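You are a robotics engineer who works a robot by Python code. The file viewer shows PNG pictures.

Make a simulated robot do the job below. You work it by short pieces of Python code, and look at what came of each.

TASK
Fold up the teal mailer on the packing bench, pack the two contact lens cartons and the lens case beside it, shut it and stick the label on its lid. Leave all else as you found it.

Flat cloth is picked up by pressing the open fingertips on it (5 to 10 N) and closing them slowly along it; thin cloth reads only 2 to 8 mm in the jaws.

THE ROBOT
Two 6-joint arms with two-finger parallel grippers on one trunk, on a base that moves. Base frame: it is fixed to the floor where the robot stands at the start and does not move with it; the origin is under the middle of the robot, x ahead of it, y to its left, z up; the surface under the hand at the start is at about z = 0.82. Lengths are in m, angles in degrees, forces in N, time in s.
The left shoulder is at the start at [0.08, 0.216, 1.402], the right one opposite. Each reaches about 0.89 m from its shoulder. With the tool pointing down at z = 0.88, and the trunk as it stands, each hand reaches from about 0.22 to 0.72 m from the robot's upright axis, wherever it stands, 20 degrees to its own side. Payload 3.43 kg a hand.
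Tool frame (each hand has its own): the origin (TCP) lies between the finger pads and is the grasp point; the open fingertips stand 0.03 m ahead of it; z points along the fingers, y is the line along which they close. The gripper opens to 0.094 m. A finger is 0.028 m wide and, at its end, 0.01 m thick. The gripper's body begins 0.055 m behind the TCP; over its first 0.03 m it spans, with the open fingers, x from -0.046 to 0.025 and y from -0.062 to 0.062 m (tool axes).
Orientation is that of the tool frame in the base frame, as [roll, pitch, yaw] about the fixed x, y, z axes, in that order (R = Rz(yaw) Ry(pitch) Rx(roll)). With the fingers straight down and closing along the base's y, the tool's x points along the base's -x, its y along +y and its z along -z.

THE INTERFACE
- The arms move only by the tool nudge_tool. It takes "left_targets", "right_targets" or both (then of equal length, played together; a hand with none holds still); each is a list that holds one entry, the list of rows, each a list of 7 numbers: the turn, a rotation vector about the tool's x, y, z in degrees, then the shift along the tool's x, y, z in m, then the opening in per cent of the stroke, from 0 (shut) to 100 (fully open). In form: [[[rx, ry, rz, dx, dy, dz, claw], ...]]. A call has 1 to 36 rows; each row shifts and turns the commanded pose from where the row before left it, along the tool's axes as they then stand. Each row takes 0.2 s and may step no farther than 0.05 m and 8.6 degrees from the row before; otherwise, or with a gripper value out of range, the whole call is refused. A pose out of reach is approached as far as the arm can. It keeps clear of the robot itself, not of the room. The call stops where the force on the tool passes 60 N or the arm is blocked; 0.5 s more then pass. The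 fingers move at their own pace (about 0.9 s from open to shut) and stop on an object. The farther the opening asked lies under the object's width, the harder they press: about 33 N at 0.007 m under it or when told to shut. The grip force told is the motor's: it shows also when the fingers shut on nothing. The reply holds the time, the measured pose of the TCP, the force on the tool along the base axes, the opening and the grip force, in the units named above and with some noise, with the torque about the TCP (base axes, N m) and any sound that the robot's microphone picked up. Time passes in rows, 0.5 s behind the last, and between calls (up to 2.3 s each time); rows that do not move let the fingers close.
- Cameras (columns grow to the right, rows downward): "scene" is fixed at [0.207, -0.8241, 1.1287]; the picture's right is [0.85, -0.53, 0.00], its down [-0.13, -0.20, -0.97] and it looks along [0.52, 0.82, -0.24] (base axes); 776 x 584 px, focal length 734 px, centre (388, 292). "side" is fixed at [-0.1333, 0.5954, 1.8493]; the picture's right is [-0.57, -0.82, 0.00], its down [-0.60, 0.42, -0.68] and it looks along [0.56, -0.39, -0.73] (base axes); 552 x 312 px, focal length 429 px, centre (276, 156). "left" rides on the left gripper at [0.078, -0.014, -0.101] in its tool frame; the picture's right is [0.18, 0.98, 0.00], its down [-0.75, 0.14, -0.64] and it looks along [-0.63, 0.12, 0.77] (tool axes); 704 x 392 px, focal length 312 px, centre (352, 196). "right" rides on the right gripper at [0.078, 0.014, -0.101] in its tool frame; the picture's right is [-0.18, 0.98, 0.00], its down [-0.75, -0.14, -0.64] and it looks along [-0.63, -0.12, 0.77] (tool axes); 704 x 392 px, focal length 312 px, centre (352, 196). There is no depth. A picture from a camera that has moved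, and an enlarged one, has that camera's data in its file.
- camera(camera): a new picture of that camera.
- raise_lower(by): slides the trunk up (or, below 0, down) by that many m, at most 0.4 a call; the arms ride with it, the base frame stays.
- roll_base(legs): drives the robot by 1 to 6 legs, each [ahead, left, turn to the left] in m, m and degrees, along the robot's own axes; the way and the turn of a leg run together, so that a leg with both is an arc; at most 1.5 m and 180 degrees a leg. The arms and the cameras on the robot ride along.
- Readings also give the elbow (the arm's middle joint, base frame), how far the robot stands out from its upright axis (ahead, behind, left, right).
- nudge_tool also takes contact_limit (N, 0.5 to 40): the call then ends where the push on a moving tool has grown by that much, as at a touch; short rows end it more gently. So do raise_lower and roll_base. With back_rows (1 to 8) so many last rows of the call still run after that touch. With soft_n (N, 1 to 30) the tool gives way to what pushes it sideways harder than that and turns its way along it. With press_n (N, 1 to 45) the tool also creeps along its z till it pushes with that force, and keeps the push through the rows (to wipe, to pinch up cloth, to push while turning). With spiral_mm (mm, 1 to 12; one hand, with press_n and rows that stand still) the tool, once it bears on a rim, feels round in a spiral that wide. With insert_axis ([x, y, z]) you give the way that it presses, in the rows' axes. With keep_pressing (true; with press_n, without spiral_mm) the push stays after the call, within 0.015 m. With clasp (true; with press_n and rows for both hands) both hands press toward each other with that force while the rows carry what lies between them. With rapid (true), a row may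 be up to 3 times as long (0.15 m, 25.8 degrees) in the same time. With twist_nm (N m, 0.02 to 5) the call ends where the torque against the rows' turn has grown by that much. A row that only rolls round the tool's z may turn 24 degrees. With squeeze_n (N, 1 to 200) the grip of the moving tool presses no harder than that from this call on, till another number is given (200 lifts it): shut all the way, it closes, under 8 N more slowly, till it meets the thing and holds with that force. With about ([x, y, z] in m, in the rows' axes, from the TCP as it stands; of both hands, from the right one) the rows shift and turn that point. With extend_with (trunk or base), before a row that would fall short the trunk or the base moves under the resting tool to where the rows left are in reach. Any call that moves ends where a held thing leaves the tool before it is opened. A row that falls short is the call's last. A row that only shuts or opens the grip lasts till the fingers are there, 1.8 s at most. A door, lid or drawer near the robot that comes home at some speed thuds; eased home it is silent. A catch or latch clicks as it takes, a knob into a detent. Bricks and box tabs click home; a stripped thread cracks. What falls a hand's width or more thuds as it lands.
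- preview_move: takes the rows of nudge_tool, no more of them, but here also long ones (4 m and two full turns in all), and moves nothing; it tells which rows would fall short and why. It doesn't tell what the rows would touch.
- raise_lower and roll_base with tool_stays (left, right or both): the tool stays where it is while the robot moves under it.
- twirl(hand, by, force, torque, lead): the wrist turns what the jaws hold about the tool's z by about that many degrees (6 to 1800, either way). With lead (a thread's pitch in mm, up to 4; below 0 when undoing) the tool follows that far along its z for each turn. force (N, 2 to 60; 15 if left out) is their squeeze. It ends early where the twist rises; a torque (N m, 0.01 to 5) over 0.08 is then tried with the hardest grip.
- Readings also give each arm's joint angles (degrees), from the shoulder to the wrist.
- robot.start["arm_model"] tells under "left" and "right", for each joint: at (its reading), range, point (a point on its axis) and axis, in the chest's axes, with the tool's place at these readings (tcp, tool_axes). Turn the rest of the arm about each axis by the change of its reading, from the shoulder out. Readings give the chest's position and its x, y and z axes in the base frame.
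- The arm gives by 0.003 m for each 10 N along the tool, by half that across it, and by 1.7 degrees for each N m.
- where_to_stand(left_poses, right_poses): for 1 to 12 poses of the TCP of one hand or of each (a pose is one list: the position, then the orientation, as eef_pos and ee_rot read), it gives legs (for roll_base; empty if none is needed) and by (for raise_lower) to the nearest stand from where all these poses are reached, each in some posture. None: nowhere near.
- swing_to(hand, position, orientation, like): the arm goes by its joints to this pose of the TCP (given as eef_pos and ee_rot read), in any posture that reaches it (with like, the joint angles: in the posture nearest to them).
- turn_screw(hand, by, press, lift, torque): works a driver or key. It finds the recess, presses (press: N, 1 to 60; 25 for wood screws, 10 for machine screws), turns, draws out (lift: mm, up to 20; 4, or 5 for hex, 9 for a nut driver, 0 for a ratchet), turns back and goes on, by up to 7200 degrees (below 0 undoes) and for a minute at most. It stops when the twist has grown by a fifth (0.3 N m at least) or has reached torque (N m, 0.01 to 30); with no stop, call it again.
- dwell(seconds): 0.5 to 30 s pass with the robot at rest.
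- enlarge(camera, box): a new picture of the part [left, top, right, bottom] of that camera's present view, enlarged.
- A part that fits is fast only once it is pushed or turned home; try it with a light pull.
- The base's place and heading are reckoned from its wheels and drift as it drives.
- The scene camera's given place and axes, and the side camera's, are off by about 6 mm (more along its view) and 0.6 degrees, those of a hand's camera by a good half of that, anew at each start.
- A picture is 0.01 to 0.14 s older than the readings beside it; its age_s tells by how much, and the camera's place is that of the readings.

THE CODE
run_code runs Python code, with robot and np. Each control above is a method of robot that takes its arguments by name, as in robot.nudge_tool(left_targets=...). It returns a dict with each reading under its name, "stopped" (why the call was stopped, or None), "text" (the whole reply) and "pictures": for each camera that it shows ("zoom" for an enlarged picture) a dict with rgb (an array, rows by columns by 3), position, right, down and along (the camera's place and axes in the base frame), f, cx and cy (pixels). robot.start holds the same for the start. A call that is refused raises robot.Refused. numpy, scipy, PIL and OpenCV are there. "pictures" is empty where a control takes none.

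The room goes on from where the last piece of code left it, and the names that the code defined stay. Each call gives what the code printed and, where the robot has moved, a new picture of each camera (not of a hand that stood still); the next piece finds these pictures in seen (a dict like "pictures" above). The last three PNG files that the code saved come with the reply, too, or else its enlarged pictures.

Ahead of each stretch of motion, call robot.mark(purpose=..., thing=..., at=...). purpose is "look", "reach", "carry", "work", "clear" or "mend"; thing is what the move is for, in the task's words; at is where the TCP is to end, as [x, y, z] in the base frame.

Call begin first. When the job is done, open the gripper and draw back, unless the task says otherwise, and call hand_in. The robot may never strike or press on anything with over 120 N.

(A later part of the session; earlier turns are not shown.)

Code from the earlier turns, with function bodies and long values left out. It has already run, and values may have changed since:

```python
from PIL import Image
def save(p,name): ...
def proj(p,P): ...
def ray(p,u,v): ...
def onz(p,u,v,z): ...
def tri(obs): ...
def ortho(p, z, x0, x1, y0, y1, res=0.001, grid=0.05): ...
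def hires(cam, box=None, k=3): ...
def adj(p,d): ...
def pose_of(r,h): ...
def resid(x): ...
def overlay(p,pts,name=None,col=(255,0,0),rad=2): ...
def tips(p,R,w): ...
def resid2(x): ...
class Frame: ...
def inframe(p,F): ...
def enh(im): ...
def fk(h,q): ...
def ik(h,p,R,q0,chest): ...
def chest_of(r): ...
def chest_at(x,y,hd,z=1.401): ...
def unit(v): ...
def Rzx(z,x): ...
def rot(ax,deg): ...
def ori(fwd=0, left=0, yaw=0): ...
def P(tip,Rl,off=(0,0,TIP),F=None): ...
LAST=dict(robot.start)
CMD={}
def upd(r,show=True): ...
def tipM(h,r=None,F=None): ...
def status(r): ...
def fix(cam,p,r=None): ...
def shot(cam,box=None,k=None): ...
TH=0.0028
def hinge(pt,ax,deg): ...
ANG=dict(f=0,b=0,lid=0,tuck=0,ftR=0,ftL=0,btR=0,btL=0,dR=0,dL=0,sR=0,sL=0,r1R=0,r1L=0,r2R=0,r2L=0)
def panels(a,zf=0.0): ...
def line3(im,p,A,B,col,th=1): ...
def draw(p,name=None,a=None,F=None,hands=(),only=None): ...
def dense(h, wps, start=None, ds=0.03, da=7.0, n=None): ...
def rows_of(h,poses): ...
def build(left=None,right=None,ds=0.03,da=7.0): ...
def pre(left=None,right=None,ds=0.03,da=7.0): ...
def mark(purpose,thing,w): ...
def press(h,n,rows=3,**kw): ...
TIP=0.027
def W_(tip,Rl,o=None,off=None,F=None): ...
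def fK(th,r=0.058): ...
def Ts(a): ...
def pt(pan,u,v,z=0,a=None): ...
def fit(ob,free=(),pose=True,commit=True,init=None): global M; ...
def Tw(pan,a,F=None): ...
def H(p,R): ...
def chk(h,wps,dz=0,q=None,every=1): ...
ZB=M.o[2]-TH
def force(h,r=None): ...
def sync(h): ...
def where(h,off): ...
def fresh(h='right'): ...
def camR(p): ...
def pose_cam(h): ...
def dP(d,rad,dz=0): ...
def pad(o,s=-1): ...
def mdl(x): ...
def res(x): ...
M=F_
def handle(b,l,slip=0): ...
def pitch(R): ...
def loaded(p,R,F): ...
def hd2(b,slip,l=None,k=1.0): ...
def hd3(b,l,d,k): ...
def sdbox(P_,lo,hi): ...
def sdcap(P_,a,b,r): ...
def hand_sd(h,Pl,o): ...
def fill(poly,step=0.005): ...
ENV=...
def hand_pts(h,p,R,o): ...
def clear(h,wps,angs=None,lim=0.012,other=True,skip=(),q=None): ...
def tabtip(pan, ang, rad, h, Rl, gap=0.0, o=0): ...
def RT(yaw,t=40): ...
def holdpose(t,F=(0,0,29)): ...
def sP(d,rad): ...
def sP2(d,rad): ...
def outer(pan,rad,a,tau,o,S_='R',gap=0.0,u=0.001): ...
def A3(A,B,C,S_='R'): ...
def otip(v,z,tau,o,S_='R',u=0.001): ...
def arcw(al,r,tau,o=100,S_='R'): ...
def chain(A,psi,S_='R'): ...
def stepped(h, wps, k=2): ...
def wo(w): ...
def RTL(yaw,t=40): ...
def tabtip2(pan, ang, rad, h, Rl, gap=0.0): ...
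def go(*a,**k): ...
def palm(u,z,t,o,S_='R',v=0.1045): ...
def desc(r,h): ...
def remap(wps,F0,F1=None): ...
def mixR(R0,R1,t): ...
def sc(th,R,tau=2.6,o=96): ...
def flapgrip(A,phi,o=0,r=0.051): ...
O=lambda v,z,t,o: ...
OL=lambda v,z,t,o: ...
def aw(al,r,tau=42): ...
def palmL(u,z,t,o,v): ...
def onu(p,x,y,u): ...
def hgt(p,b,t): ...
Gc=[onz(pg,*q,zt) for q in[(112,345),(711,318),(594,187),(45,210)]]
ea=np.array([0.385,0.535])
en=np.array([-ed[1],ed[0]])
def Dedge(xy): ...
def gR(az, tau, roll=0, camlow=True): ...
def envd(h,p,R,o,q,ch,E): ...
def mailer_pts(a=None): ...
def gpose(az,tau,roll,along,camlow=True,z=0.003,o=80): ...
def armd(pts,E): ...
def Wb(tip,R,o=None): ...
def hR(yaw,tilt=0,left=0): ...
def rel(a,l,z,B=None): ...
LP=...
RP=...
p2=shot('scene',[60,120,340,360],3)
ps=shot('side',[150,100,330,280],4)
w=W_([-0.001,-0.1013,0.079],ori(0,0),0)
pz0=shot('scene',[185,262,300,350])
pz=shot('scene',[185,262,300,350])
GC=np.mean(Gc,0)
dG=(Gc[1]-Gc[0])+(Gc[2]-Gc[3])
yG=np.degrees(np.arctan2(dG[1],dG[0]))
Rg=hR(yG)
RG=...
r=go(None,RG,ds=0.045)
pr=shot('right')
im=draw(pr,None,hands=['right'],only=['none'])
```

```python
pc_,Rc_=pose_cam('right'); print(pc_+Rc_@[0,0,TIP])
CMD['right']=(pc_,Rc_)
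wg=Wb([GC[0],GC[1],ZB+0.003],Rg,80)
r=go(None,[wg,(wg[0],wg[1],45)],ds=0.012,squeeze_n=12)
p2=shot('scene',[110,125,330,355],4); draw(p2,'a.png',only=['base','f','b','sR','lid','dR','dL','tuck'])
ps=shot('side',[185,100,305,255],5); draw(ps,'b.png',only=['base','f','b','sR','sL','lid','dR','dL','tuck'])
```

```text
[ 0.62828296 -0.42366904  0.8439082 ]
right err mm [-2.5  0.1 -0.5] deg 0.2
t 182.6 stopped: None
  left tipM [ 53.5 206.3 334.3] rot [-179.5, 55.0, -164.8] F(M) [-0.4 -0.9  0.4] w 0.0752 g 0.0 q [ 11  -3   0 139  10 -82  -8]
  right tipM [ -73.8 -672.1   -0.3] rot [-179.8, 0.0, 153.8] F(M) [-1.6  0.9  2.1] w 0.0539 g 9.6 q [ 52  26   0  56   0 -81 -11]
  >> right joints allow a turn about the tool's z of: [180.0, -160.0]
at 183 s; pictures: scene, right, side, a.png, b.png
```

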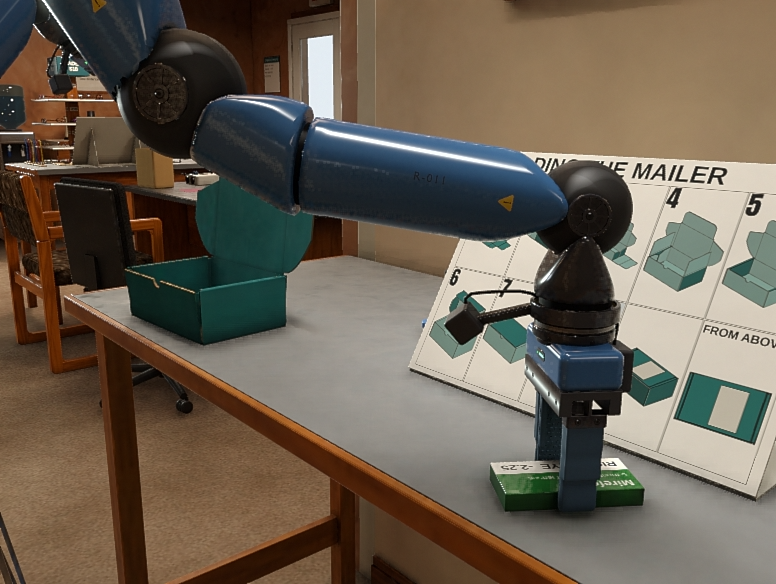

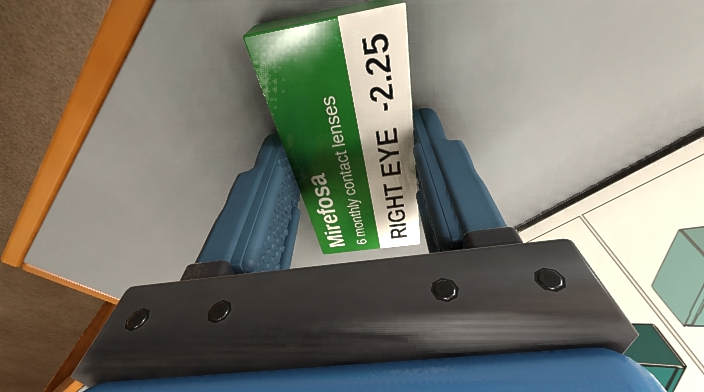

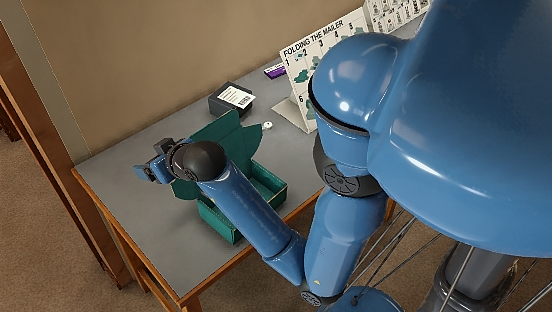

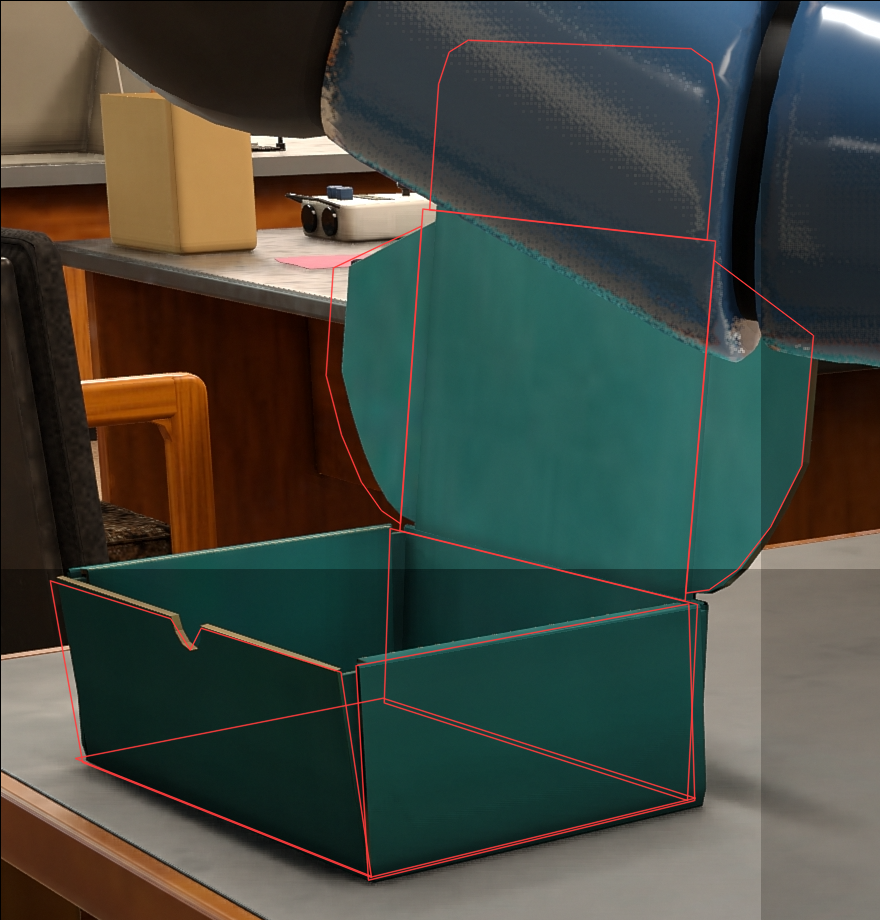

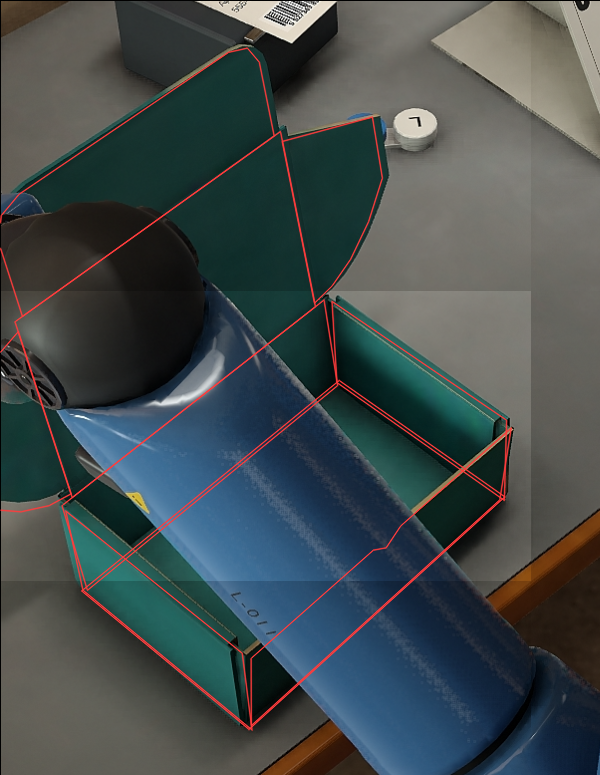

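```python
ob=[(p2,'f',(-0.143,0.1045,0),(64,576)),(p2,'f',(-0.143,-0.1045,0),(342,669)),(p2,'sR',(-0.0698,-0.109,-TH),(373,875)),(p2,'sR',(0.0698,-0.109,-TH),(705,800)),
(p2,'dL',(0.248,0.1625,0),(350,261)),(p2,'dL',(0.202,0.1625,0),(342,372)),(p2,'dR',(0.202,-0.1625,0),(805,464)),
(ps,'f',(-0.143,-0.1045,-TH),(514,428)),(ps,'f',(-0.143,0.1045,-TH),(249,653)),(ps,'lid',(0.277,-0.097,0),(284,128)),(ps,'dR',(0.248,-0.1625,0),(378,117)),(ps,'b',(0.1435,0.1045,-TH),(60,493))]
F,a=fit(ob,free=['f','b','lid','dL','dR'])
pp,RR=pose_of(LAST,'right'); offG=RR.T@(np.array([GC[0],GC[1],ZB])-pp); print(offG)
yB=M.yaw+90
def GW(P_,yaw): R=hR(yaw); return (np.asarray(P_)-R@offG,R,45)
UG,VG=0.000,-0.018
CG=[GW([0.622,-0.415,0.85],-25),GW([0.575,-0.30,0.895],5),GW([0.535,-0.08,0.925],52),GW(M.w([-0.005,-0.125,0.105]),yB-10),GW(M.w([UG,VG-0.012,0.100]),yB),GW(M.w([UG,VG,0.065]),yB),GW(M.w([UG,VG,0.012]),yB),GW(M.w([UG,VG,-0.0005]),yB)]
clear('right',CG,lim=0.025)
pre(None,CG,ds=0.04)
```

```text
pose [0.5406 0.2446 0.8253] 12.56 shift [ 2.3 -2.1  0. ] {'f': 85.3, 'b': 84.2, 'lid': -2.7, 'dL': 1.0, 'dR': 5.0}
res mm [ 0.3  1.1  0.8  0.9  0.2  1.1  0.   0.  -0.1  2.9 -0.1  1.2 -0.1  1.1 -0.   0.8 -0.5  1.1  0.1 -0.5  0.4 -1.3 -0.9  1. ]
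[-0.00202689  0.00161207  0.02947419]
0 q [ 51  22   0  66   0 -88 -12]  low 34 
1 q [  42    5    0   97    0 -103  -32]  low 79 
2 q [   7   -6    0  115    0 -109  -44]  low 109 
3 q [ -21   11    0   97    0 -108  -57]  low 114 
4 q [ -32   18    0   85    0 -104  -56]  low 109 
5 q [-33  19   0  78   0 -97 -55]  low 74 
6 q [-33  20   0  67   0 -87 -55]  low 21 fing-base 16
7 q [-33  20   0  64   0 -84 -55]  low 9 fing-base 3, body-b 25, body-lid 23
26 rows: every row is in reach
at 183 s; pictures: scene, side
```

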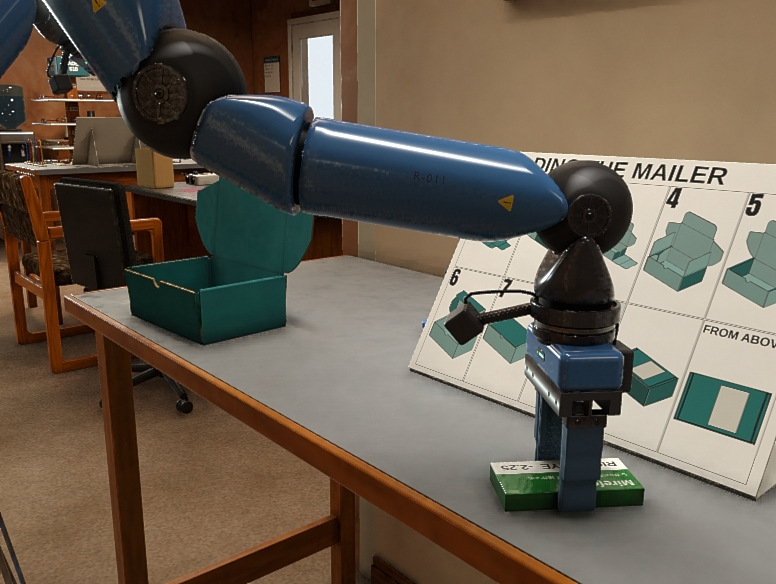

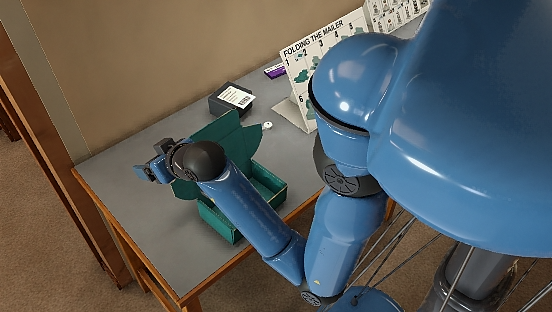

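```python
mark('carry','green contact lens carton',CG[-1])
r=go(None,CG+[CG[-1]],ds=0.04)
print(np.round(M.l(pose_of(LAST,'right')[0]+pose_of(LAST,'right')[1]@offG)*1000,1))
```

```text
right err mm [-1.1 -2.1  2.8] deg 0.2
t 188.3 stopped: None
  left tipM [ 46.4 208.9 335.3] rot [-179.4, 55.0, -164.8] F(M) [ 0.5 -0.5  0.2] w 0.0752 g 0.2 q [ 11  -3   0 139  10 -82  -8]
  right tipM [  0.5 -22.1   4.8] rot [179.9, -0.1, -77.5] F(M) [0.6 1.1 1.8] w 0.0539 g 9.5 q [-33  20   0  65   0 -85 -55]
  >> right joints allow a turn about the tool's z of: [220.0, -110.0]
[ -1.2 -20.1   2.3]
at 188 s; pictures: scene, right, side
```

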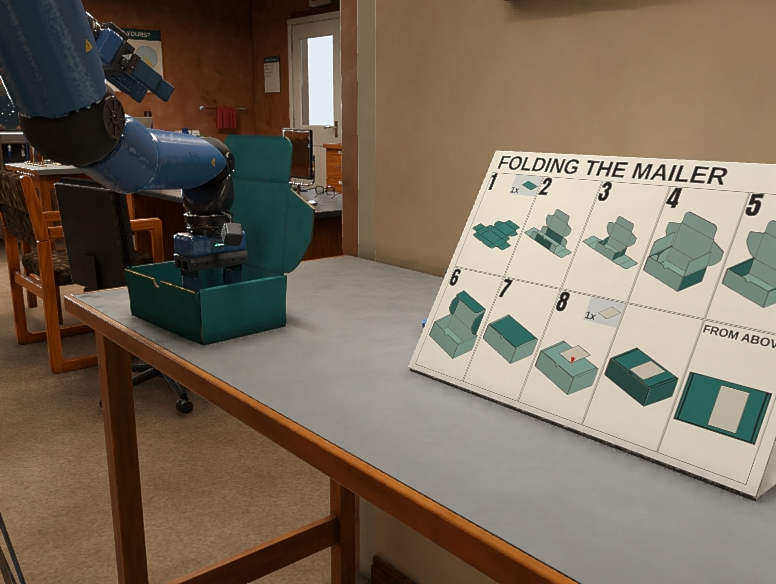

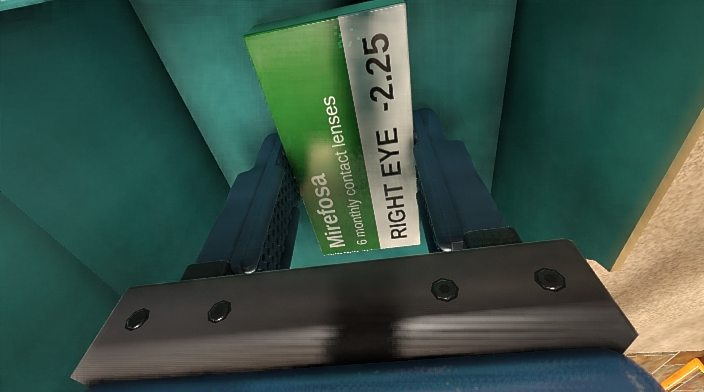

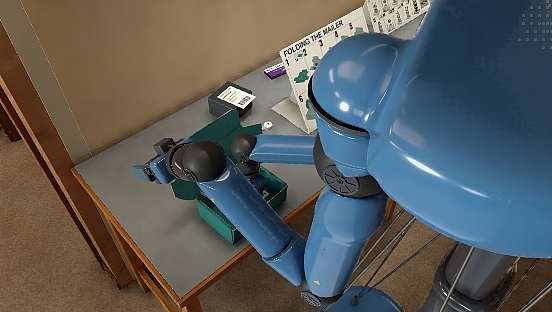

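```python
CC=np.array([0.7985,0.0098,ZB]); yC=64.9-90; tC=20
def CW(dz,back=0,o=94,yaw=yC,t=tC):
    R=hR(yaw,t); return Wb(CC+[0,0,0.003+0.014*np.sin(np.radians(t))+dz]-back*np.array([np.cos(np.radians(-10)),np.sin(np.radians(-10)),0]),R,o)
def GW2(P_,yaw,o): w=GW(P_,yaw); return (w[0],w[1],o)
wr=GW2(M.w([UG,VG,-0.002]),yB,72)
RC=[GW2(M.w([UG,VG,0.03]),yB,72),GW2(M.w([UG,VG-0.01,0.09]),yB-4,72),W_([-0.005,-0.11,0.105],ori(5,0,55),75),W_([0.02,-0.21,0.095],ori(10,0,15),85),W_([0.11,-0.275,0.07],ori(16,0,-22),94),CW(0.04,0.02),CW(0.018,0.003),CW(0)]
clear('right',RC,lim=0.03,skip=('case',))
pre(None,[wr]+RC,ds=0.04)
```

```text
0 q [-33  20   0  71   0 -90 -55]  low 39 fing-f 28, fing-b 26, fing-lid 27, body-lid 28
1 q [ -32   18    0   83    0 -102  -52]  low 99 
2 q [ -22    9    0   99    3 -103  -30]  low 111 fing-r1R 29, fing-r2R 29
3 q [ -9   4   0 103   1 -97  -4]  low 100 
4 q [ -3  13   0  85  -7 -84  27]  low 73 
5 q [ -5  27   0  60 -15 -72  48]  low 47 cam-dR 0
6 q [ -4  31   0  48 -15 -65  49]  low 25 cam-dR 16
7 q [ -4  34   0  39 -16 -60  50]  low 7 cam-dR 25
26 rows: every row is in reach
at 188 s; pictures: scene, side
```

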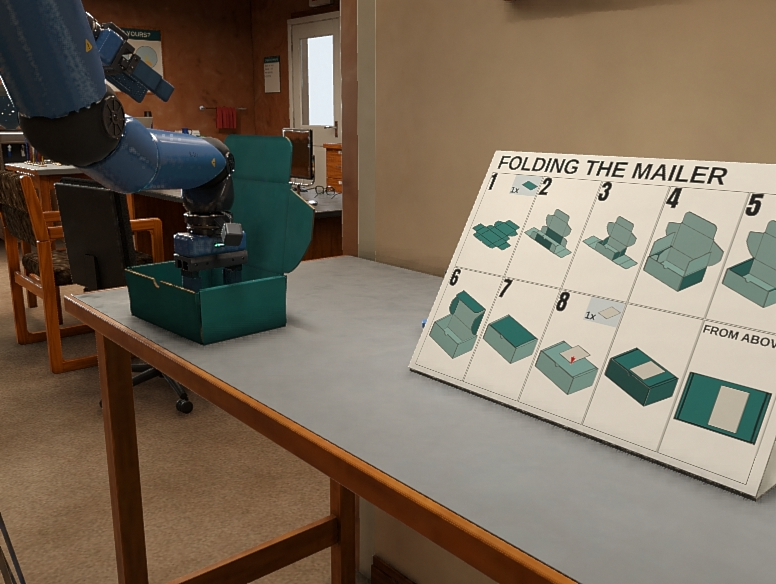

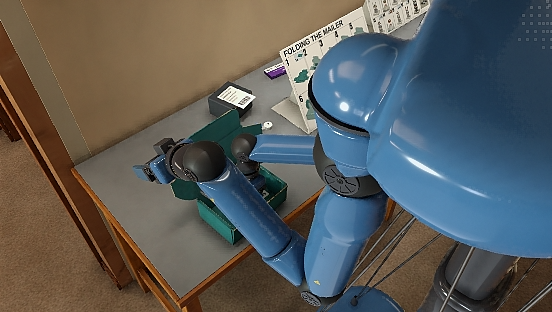

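```python
tC=12; yC=-23
def CW(dz,dx=0,dy=0,o=94,yaw=yC,t=tC):
    R=hR(yaw,t); return Wb(CC+[dx,dy,0.003+0.014*np.sin(np.radians(t))+dz],R,o)
RC=[GW2(M.w([UG,VG,0.03]),yB,72),GW2(M.w([UG,VG-0.01,0.09]),yB-4,72),W_([-0.005,-0.11,0.105],ori(5,0,55),75),W_([0.02,-0.21,0.095],ori(10,0,18),85),W_([0.11,-0.275,0.07],ori(12,0,-12),94),CW(0.04,-0.012,-0.012,yaw=-16),CW(0.02,-0.001,-0.001)]
def mind(h,wps,ds=0.015,skip=(),angs=None,extra=None,ch=None,q=None,start=None):
    D=dense(h,wps,start=start,ds=ds,da=4); q=LAST[h+'_joint angles'] if q is None else q; ch=ch or chest_of(LAST); a=dict(ANG,**(angs or {}))
    E=dict(ENV,**(extra or {})); E.update({n:M.w(fill(pl_)) for n,pl_ in panels(a,-TH/2).items() if not n.startswith('slot')}); best={}
    for i,(p,R,o) in enumerate(D):
        q,e,pts=ik(h,p,R,q,ch)
        if e>1e-3: print('IK fail',i,np.round(q))
        for n,Pw in E.items():
            if n in skip: continue
            d=hand_sd(h,(Pw-p)@R,o); d['fore']=sdcap(Pw,pts[3],pts[5],0.055); d['upper']=sdcap(Pw,pts[1],pts[3],0.07)
            for k,v in d.items():
                if v.min()<best.get((k,n),(0.035,0))[0]: best[(k,n)]=(v.min(),i)
    print(len(D),'steps;',', '.join('%s-%s %.0f@%d'%(*k,v[0]*1000,v[1]) for k,v in sorted(best.items(),key=lambda t:t[1][0])),'| q',np.round(q).astype(int)); return q
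mind('right',[wr]+RC+[CW(0)],skip=('case','base'))
pre(None,[wr]+RC+[CW(0)],ds=0.04)
```

```text
45 steps; body-dR 22@29, fing-b 22@0, body-lid 23@0, fing-r1R 24@12, fing-r2R 24@12, body-b 24@0, fing-f 25@0, fing-sR 26@13, body-f 26@0, fing-dR 26@30, fing-btR 27@12, fing-lid 27@4, fing-disp 29@42, body-card 29@40, fing-ftR 30@19, body-disp 32@44, cam-dR 32@42, fing-card 33@39 | q [ -1  41   0  27  -9 -60  43]
25 rows: every row is in reach
at 188 s; pictures: scene, side
```

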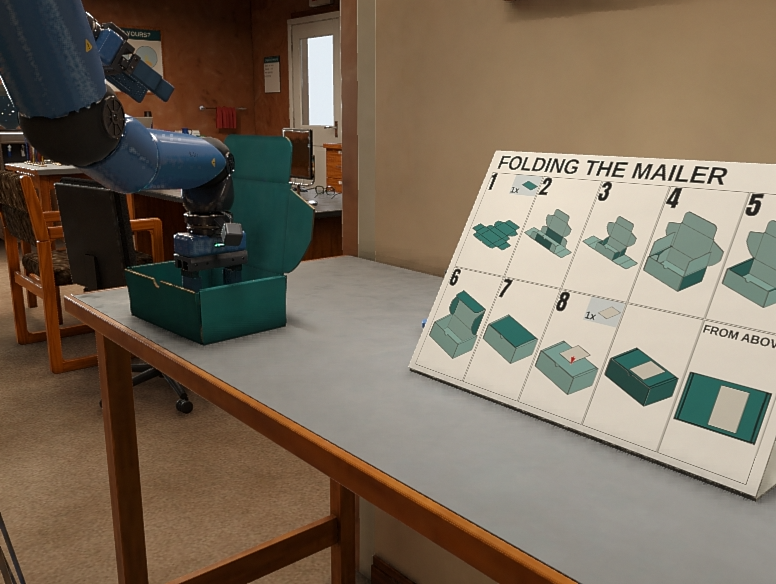

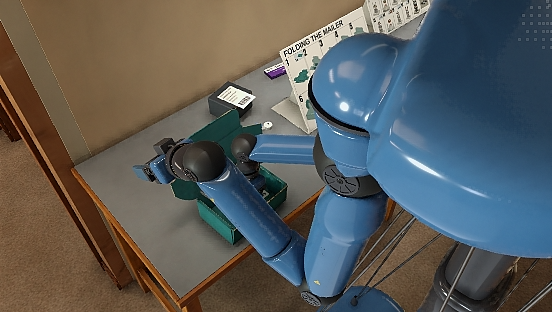

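```python
mark('clear','green contact lens carton',RC[1])
r=go(None,[(wr[0],wr[1],45),wr],allow=True)
print(np.round(M.l(pose_of(LAST,'right')[0]+pose_of(LAST,'right')[1]@offG)*1000,1))
mark('reach','lens case',CW(0))
r=go(None,RC,ds=0.04)
pr=shot('right'); save(pr,'a.png')
ps=shot('side',[195,150,295,245],5); save(ps,'b.png')
pc_,Rc_=pose_cam('right'); print(pc_+Rc_@[0,0,TIP])
```

```text
right err mm [-1.  -2.7  0.2] deg 0.2
t 189.2 stopped: None
  left tipM [ 46.9 208.2 335.1] rot [-179.5, 54.9, -164.8] F(M) [-0.4 -0.1 -0.7] w 0.0752 g 0.2 q [ 11  -3   0 139  10 -82  -8]
  right tipM [  0.5 -22.8   0.7] rot [179.9, -0.1, -77.5] F(M) [-0.5 -0.6  0.3] w 0.0679 g 0.6 q [-33  20   0  65   0 -85 -55]
  >> right joints allow a turn about the tool's z of: [220.0, -110.0]
[ -1.1 -20.7  -1.8]
right err mm [ 0.8 -4.4  2.2] deg 0.4
t 194.8 stopped: None
  left tipM [ 47.  208.2 335.1] rot [-179.5, 54.9, -164.8] F(M) [-0.7  0.2  0.3] w 0.0752 g 0.0 q [ 11  -3   0 139  10 -82  -8]
  right tipM [ 200.2 -290.3   25.2] rot [-180.0, 11.6, 156.9] F(M) [ 0.6 -0.6 -0.3] w 0.0887 g 0.1 q [ -1  37   0  40  -8 -68  41]
  >> right joints allow a turn about the tool's z of: [130.0, -210.0]
[0.80184259 0.00742712 0.8510411 ]
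at 195 s; pictures: scene, right, side, a.png, b.png
```

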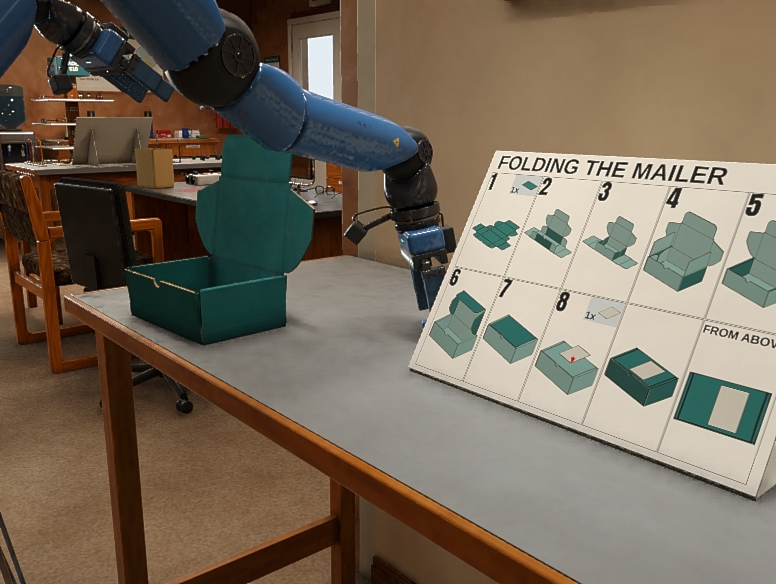

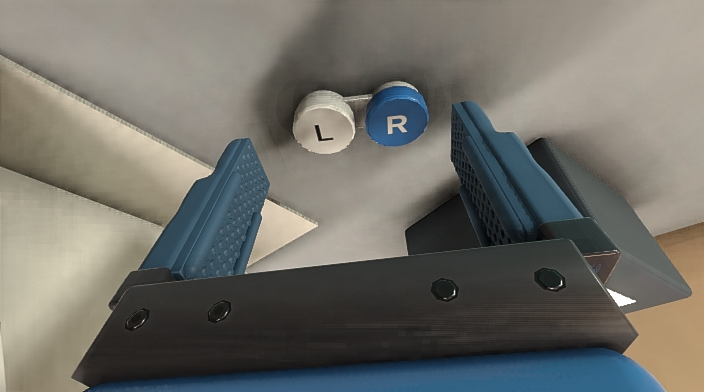

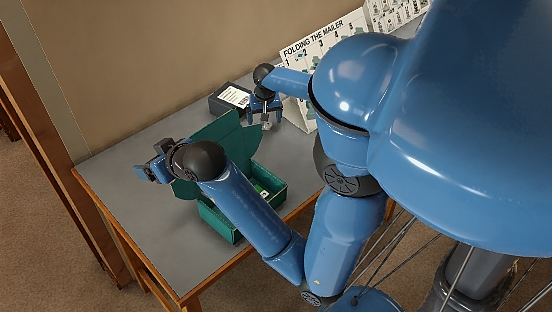

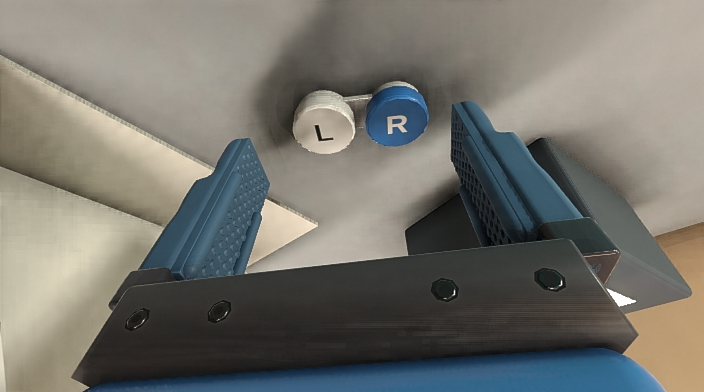

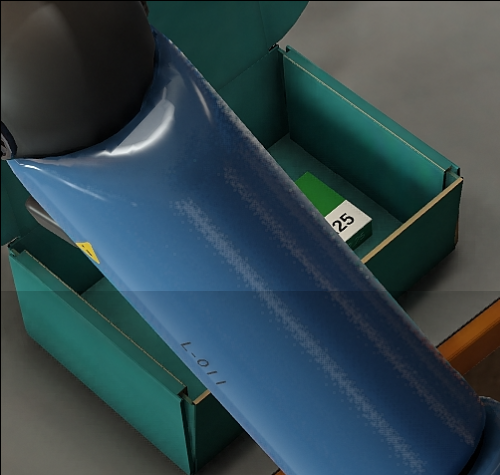

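```python
cL=onz(pr,324,130,0.8385); cR=onz(pr,398,122,0.8385); print(cL,cR,np.degrees(np.arctan2(*(cR-cL)[[1,0]])),np.linalg.norm(cR-cL))
CC=np.r_[(cL+cR)[:2]/2,ZB]; yC=np.degrees(np.arctan2(*(cR-cL)[[1,0]]))-90
CMD['right']=(pc_,Rc_)
fw=np.array([np.cos(np.radians(yC)),np.sin(np.radians(yC))])*0.002
wc=CW(0,fw[0],fw[1],yaw=yC)
mind('right',[wc],skip=('case',))
r=go(None,[wc,(wc[0],wc[1],55)],ds=0.012,squeeze_n=12)
pr=shot('right'); save(pr,'a.png')
print(pose_of(LAST,'right')[0]+pose_of(LAST,'right')[1]@[0,0,TIP])
```

```text
[ 0.79399551 -0.00362812  0.8385    ] [0.81029147 0.02857861 0.8385    ] 63.1614968396883 0.036094764461591246
2 steps; fing-disp 24@0, body-disp 25@1 | q [ -2  47   0  16 -10 -55  49]
right err mm [-4.8  1.2 -1.1] deg 0.3
t 198.0 stopped: None
  left tipM [ 46.7 208.  335.2] rot [-179.5, 55.0, -164.8] F(M) [-0.  -0.2  0. ] w 0.0752 g 0.1 q [ 11  -3   0 139  10 -82  -8]
  right tipM [ 201.6 -283.7    2. ] rot [-179.8, 12.2, 153.1] F(M) [ 1.  -0.4  1. ] w 0.066 g 9.6 q [ -2  43   0  25 -10 -59  48]
  >> right joints allow a turn about the tool's z of: [120.0, -220.0]
[0.79904572 0.01153448 0.82730993]
at 198 s; pictures: scene, right, side, a.png
```

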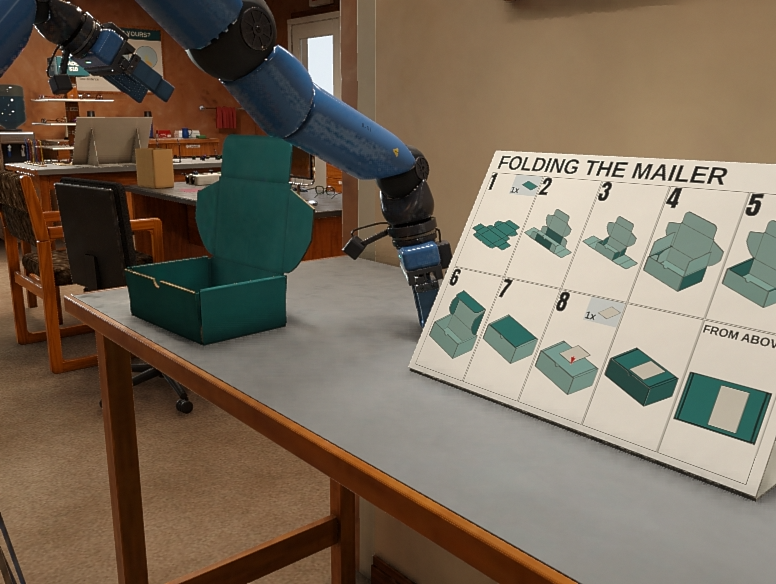

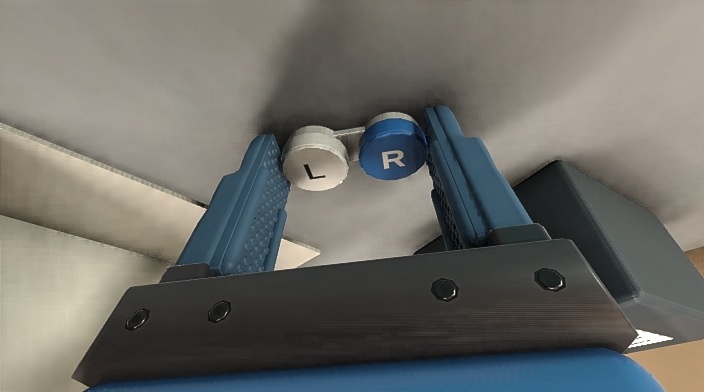

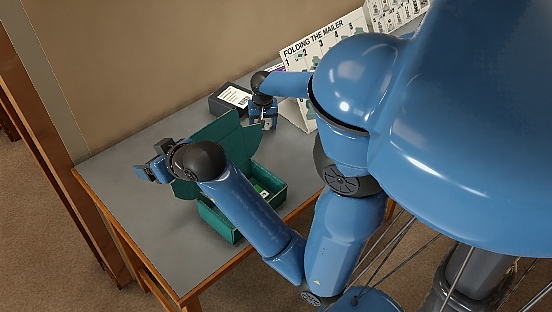

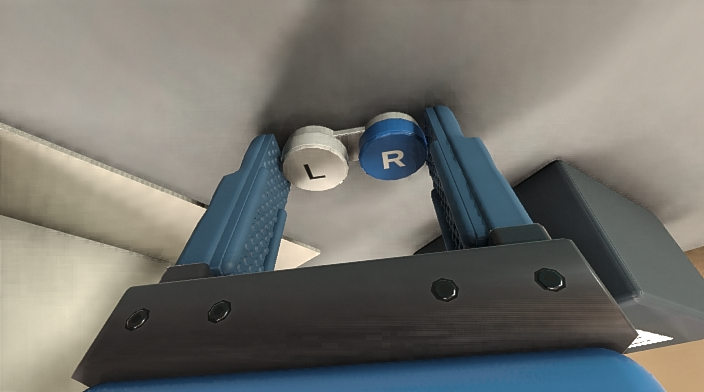

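```python
pc_,Rc_=pose_cam('right')
cL=onz(pr,315,167,0.8385); cR=onz(pr,393,155,0.8385); Cn_=np.r_[(cL+cR)[:2]/2,ZB]; offC=Rc_.T@(Cn_-pc_); print(Cn_,offC,np.degrees(np.arctan2(*(cR-cL)[[1,0]])))
CMD['right']=(pc_,Rc_)
def CP(P_,yaw,o=55,t=12): R=hR(yaw,t); return (np.asarray(P_)-R@offC,R,o)
UC,VC=0.004,0.062
CCs=[CP(Cn_+[-0.003,-0.003,0.02],yC+2),CP(Cn_+[-0.018,-0.015,0.045],-16),CP(M.w([0.11,-0.275,0.065]),0),CP(M.w([0.02,-0.215,0.09]),30),CP(M.w([-0.005,-0.11,0.10]),68),CP(M.w([0.0,0.02,0.095]),yB-4),CP(M.w([UC,VC-0.004,0.06]),yB),CP(M.w([UC,VC,0.02]),yB),CP(M.w([UC,VC,0.0]),yB)]
def arm_pts(h,q=None,ch=None):
    cp_,cR_=ch or chest_of(LAST); P_,Q_,pts,_=fk(h,LAST[h+'_joint angles'] if q is None else q); pts=pts@cR_.T+cp_
    g=np.random.RandomState(0).randn(60,3); g/=np.linalg.norm(g,axis=1)[:,None]; out=[]
    for a_,b_,rad in((1,3,0.07),(3,5,0.055)):
        for t in np.linspace(0,1,10): out.append(pts[a_]+(pts[b_]-pts[a_])*t+g*rad)
    return np.vstack(out+[hand_pts(h,cp_+cR_@P_,cR_@Q_,LAST[h+'_width']/0.00094)])
mind('right',CCs,skip=('case','base'),extra={'Larm':arm_pts('left')})
pre(None,CCs,ds=0.04)
```

```text
[0.79944893 0.01413597 0.82252036] [0.00380859 0.00052716 0.03071465] 63.791035058747816
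47 steps; body-lid 20@46, body-b 20@46, fing-r2L 23@44, body-dR 25@15, fing-r1R 26@30, fing-r2R 26@30, fing-ftL 26@45, fing-sR 26@30, fing-btL 27@45, fing-b 27@46, body-f 28@46, fing-r1L 28@41, fing-sL 29@44, fing-ftR 29@27, fing-btR 31@30, cam-dR 31@2, fing-lid 32@44, fing-disp 33@0, body-dL 33@46, body-r1L 33@46, body-r2L 33@46, body-disp 34@0, body-card 35@4 | q [-36  26   0  55  10 -74 -54]
27 rows: every row is in reach
at 198 s; pictures: scene, side
```

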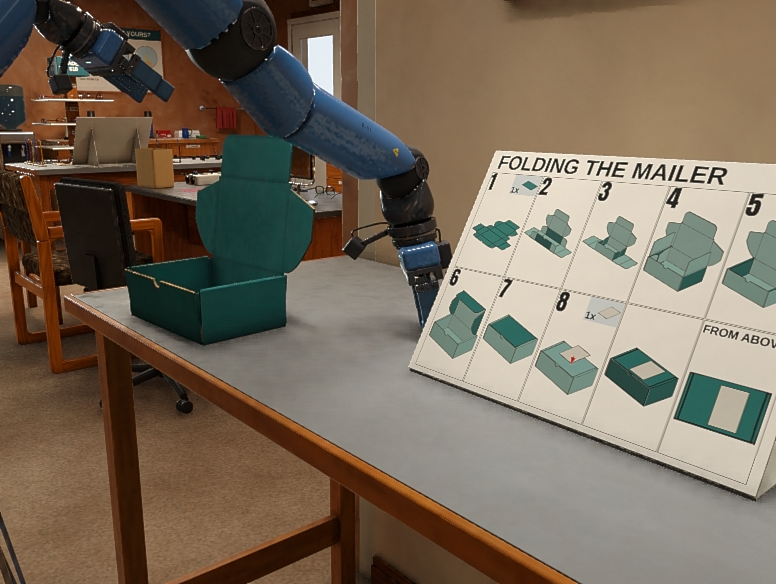

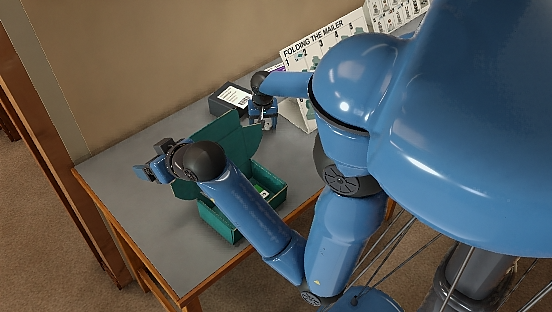

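```python
mark('carry','lens case',CCs[-1])
r=go(None,CCs,ds=0.04)
pc_,Rc_=pose_cam('right'); print(np.round(M.l(pc_+Rc_@offC)*1000,1), force('right'))
```

```text
right err mm [-1.8  1.3  0. ] deg 0.4
t 203.7 stopped: None
  left tipM [ 46.4 208.  335.5] rot [-179.5, 55.0, -164.8] F(M) [ 0.6 -0.   0.1] w 0.0752 g 0.0 q [ 11  -3   0 139  10 -82  -8]
  right tipM [ 2.7 66.2  4.5] rot [179.9, 11.9, -77.8] F(M) [ 0.6 -0.1  3.8] w 0.0661 g 10.1 q [-36  25   0  56  10 -74 -53]
  >> right joints allow a turn about the tool's z of: [220.0, -110.0]
[ 1.  63.  -0.5] [0.8 0.2 4. ]
at 204 s; pictures: scene, right, side
```

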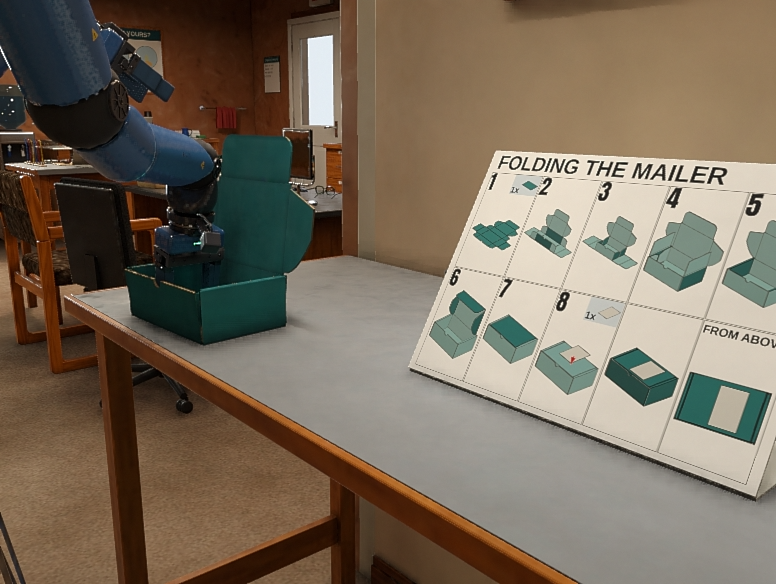

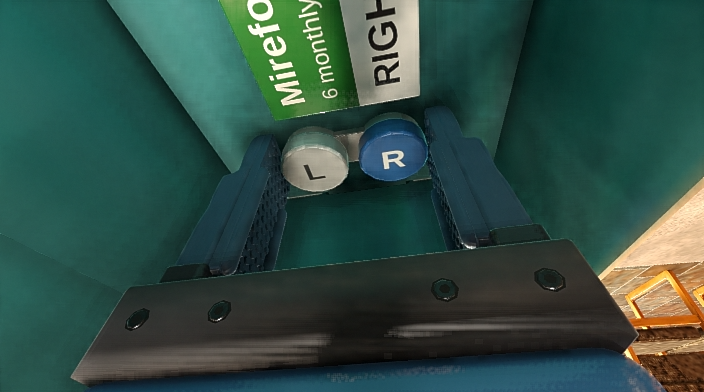

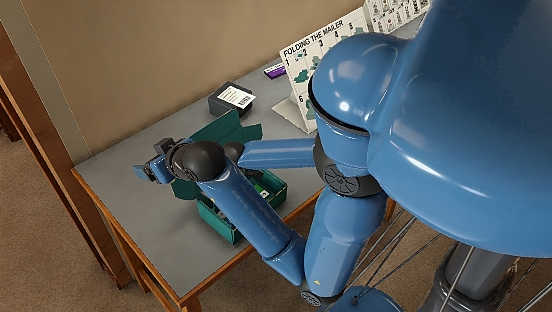

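```python
s0=robot.start['pictures']['side']; im=np.asarray(s0['rgb']).astype(float)[130:312,300:552]
Image.fromarray(np.clip((im/255)**0.6*255,0,255).astype(np.uint8)).resize((1008,728),Image.BICUBIC).save('a.png')
psr=shot('side',[300,130,552,312],4); im=np.asarray(psr['rgb']).astype(float); Image.fromarray(np.clip((im/255)**0.6*255,0,255).astype(np.uint8)).save('b.png')
pcr=shot('scene',[0,470,120,584],5); im=np.asarray(pcr['rgb']).astype(float); Image.fromarray(np.clip((im/255)**0.6*255,0,255).astype(np.uint8)).save('c.png')
```

```text
at 204 s; pictures: a.png, b.png, c.png
```

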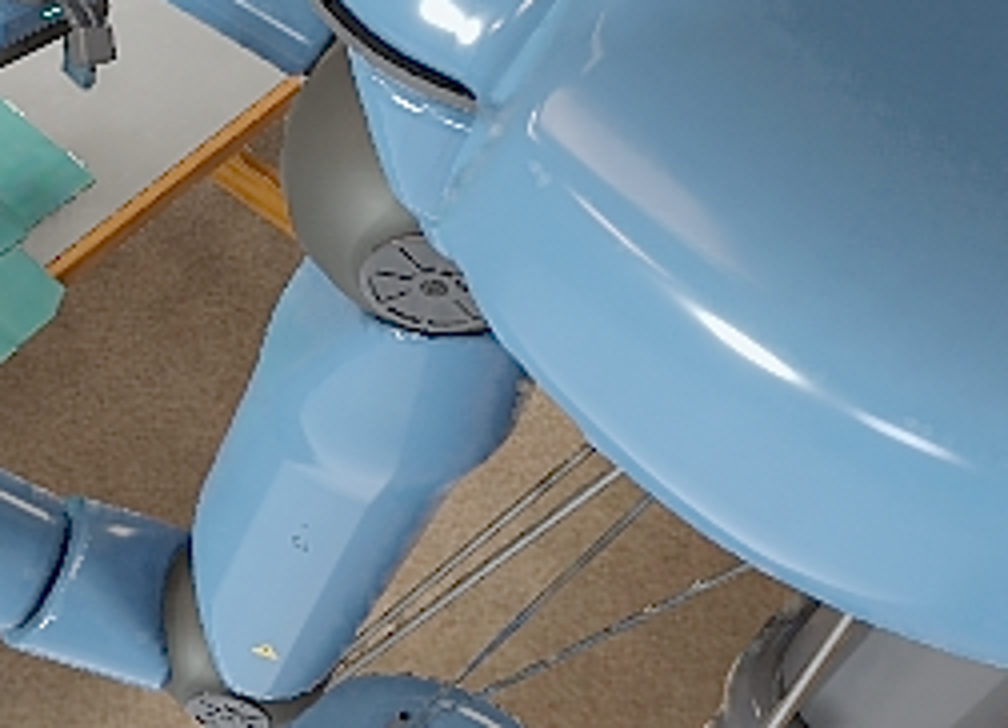

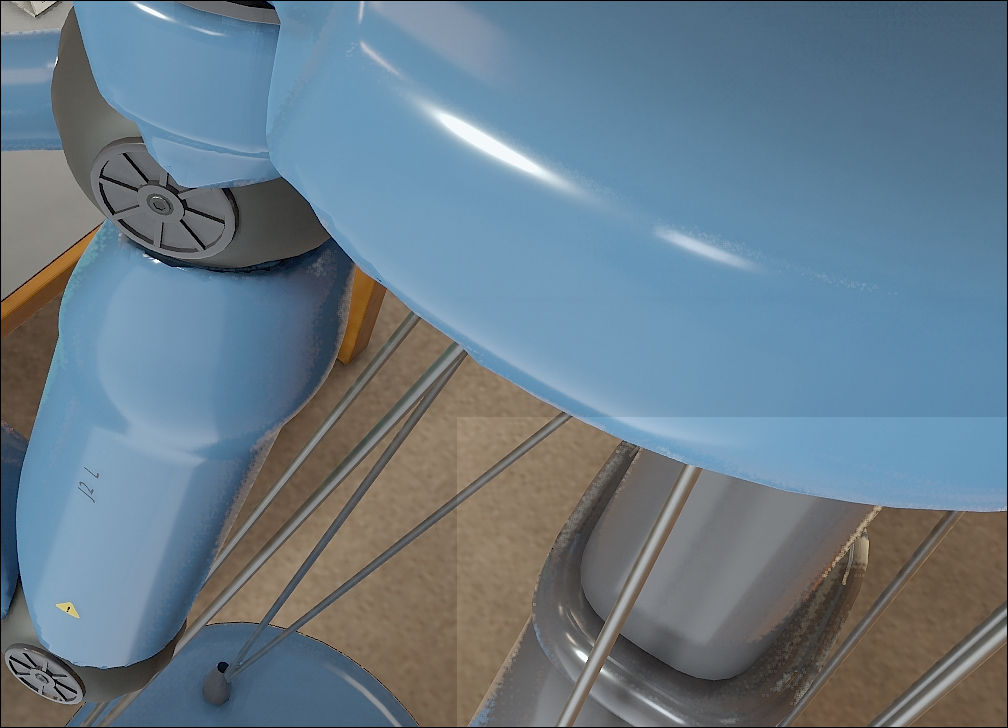

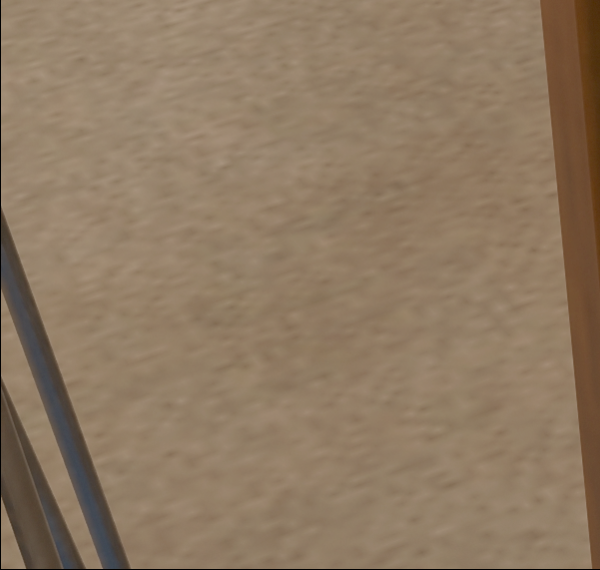

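```python
s0c=fix('side',dict(s0))
def plane(p,a_,b_,B):
    o,d1=ray(p,*a_); _,d2=ray(p,*b_); n=np.cross(d1,d2); Rb=rot([0,0,1],B[2]); return Rb.T@n,(Rb.T@n)@(Rb.T@(o-[B[0],B[1],0]))
cv=lambda q:(300+q[0]/4,130+q[1]/4)
Bn=LAST['robot x, y, heading']
for i,(n_,s_) in enumerate([(((415,317),(210,578)),((592,447),(355,640))),(((460,348),(185,640)),((620,470),(335,675))),(((458,358),(228,672)),((645,500),(455,683))),(((568,415),(232,675)),((752,567),(480,692)))]):
    n1,c1=plane(psr,*n_,Bn); n2,c2=plane(s0c,cv(s_[0]),cv(s_[1]),[0,0,0])
    print(i+1,[np.round(np.linalg.solve(np.array([n1[:2],n2[:2]]),[c1-n1[2]*z,c2-n2[2]*z]),3).tolist() for z in(0.2,0.5,0.8,1.2)])
n3,c3=plane(pcr,(0,245),(115,570),Bn)
print('scene rod at z=.8, ahead for left=',[(l_,round((c3-n3[2]*0.8-n3[1]*l_)/n3[0],3)) for l_ in(-0.15,0,0.15)])
pleg=shot('scene',[60,300,180,584],2); save(pleg,'a.png')
```

```text
1 [[0.227, 0.685], [0.172, 0.393], [0.118, 0.101], [0.045, -0.289]]
2 [[0.256, 0.292], [0.182, 0.201], [0.109, 0.11], [0.012, -0.012]]
3 [[0.163, -0.157], [0.12, -0.145], [0.076, -0.134], [0.018, -0.118]]
4 [[0.227, 0.067], [0.108, -0.106], [-0.011, -0.279], [-0.17, -0.51]]
scene rod at z=.8, ahead for left= [(-0.15, np.float64(0.083)), (0, np.float64(0.113)), (0.15, np.float64(0.143))]
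at 204 s; pictures: a.png
```

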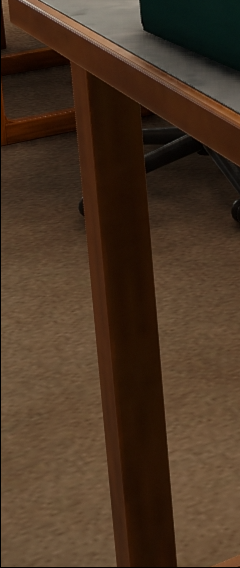

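```python
E=dict(ENV,mailer=mailer_pts()); E.pop('case'); ENV.pop('case',None); Es={k:v[::2] for k,v in E.items() if k!='wall'}
best=[]
for az,tau,roll in[(100,42,3),(102,44,3)]:
    p,R,o=gpose(az,tau,roll,0.025,True)
    for hd in(-35,-40,-45):
      for D in(0.235,0.25):
        for y in(0.0,0.025,0.05,0.075):
            x=(D+ea@en-y*en[1])/en[0]
            for cz in(1.26,1.29,1.32):
                ch=chest_at(x,y,hd,cz); q,e,pts=ik('left',p,R,[20,45,0,50,30,-70,-50],ch)
                if e>1e-3 or q[3]<27: continue
                out=armd(pts,Es); best.append((min(out.values()),az,tau,hd,D,round(float(x),3),y,cz,np.round(q).astype(int).tolist(),out))
best.sort(key=lambda t:-t[0])
for b_ in best[:14]: print(b_)
def CP2(P_,yaw,o): return CP(P_,yaw,o)
RK=[CP2(M.w([UC,VC,0.03]),yB,81),CP2(M.w([-0.004,0.04,0.095]),yB-4,81),W_([-0.03,-0.08,0.13],ori(18,0,55),60),W_([-0.07,-0.2,0.18],ori(30,0,20),40),Wb(rel(0.41,-0.23,1.04),hR(14.9,35),25)]
mind('right',RK,skip=('base',),extra={'Larm':arm_pts('left')}); pre(None,RK,ds=0.045)
```

```text
(39, 102, 44, -40, 0.235, 0.224, 0.05, 1.29, [20, 52, 0, 28, 42, -58, -75], {'card': 39, 'disp': 65, 'mailer': 43})
(36, 102, 44, -45, 0.235, 0.22, 0.075, 1.29, [24, 51, 0, 30, 41, -59, -73], {'card': 42, 'disp': 64, 'mailer': 36})
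(34, 100, 42, -45, 0.235, 0.224, 0.05, 1.29, [26, 48, 0, 36, 39, -64, -73], {'card': 35, 'disp': 71, 'mailer': 34})
(34, 102, 44, -45, 0.25, 0.209, 0.05, 1.29, [26, 52, 0, 28, 42, -59, -76], {'card': 34, 'disp': 65, 'mailer': 50})
(33, 102, 44, -35, 0.235, 0.232, 0.0, 1.29, [18, 48, 0, 35, 41, -63, -75], {'card': 33, 'disp': 64, 'mailer': 35})
(33, 102, 44, -45, 0.235, 0.224, 0.05, 1.32, [26, 49, 0, 27, 43, -57, -78], {'card': 33, 'disp': 65, 'mailer': 60})
(32, 100, 42, -40, 0.235, 0.228, 0.025, 1.29, [22, 49, 0, 34, 39, -64, -74], {'card': 32, 'disp': 71, 'mailer': 41})
(31, 102, 44, -45, 0.25, 0.213, 0.025, 1.29, [29, 47, 0, 38, 41, -64, -74], {'card': 31, 'disp': 64, 'mailer': 32})
(30, 100, 42, -40, 0.25, 0.213, 0.025, 1.26, [22, 52, 0, 33, 39, -66, -73], {'card': 33, 'disp': 70, 'mailer': 30})
(30, 102, 44, -45, 0.235, 0.228, 0.025, 1.32, [28, 44, 0, 37, 42, -62, -76], {'card': 30, 'disp': 65, 'mailer': 45})
(29, 100, 42, -35, 0.235, 0.228, 0.025, 1.26, [15, 53, 0, 32, 38, -65, -72], {'card': 37, 'disp': 70, 'mailer': 29})
(29, 100, 42, -35, 0.25, 0.217, 0.0, 1.26, [18, 54, 0, 29, 40, -65, -75], {'card': 29, 'disp': 71, 'mailer': 41})
(29, 102, 44, -45, 0.25, 0.205, 0.075, 1.26, [24, 54, 0, 29, 40, -61, -72], {'card': 42, 'disp': 64, 'mailer': 29})
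(28, 100, 42, -35, 0.235, 0.232, 0.0, 1.29, [17, 51, 0, 31, 40, -63, -76], {'card': 28, 'disp': 72, 'mailer': 50})
33 steps; fing-b 18@1, fing-lid 20@1, body-lid 22@0, fing-r2L 23@0, fing-f 26@2, fing-ftL 26@1, fing-btL 27@1, fing-r1L 29@1, fing-sL 29@0, body-b 29@0, fing-dL 32@1, body-dL 34@0, body-f 35@0 | q [  4 -20   0 141   2 -86  -3]
17 rows: every row is in reach
at 204 s; pictures: scene, side
```

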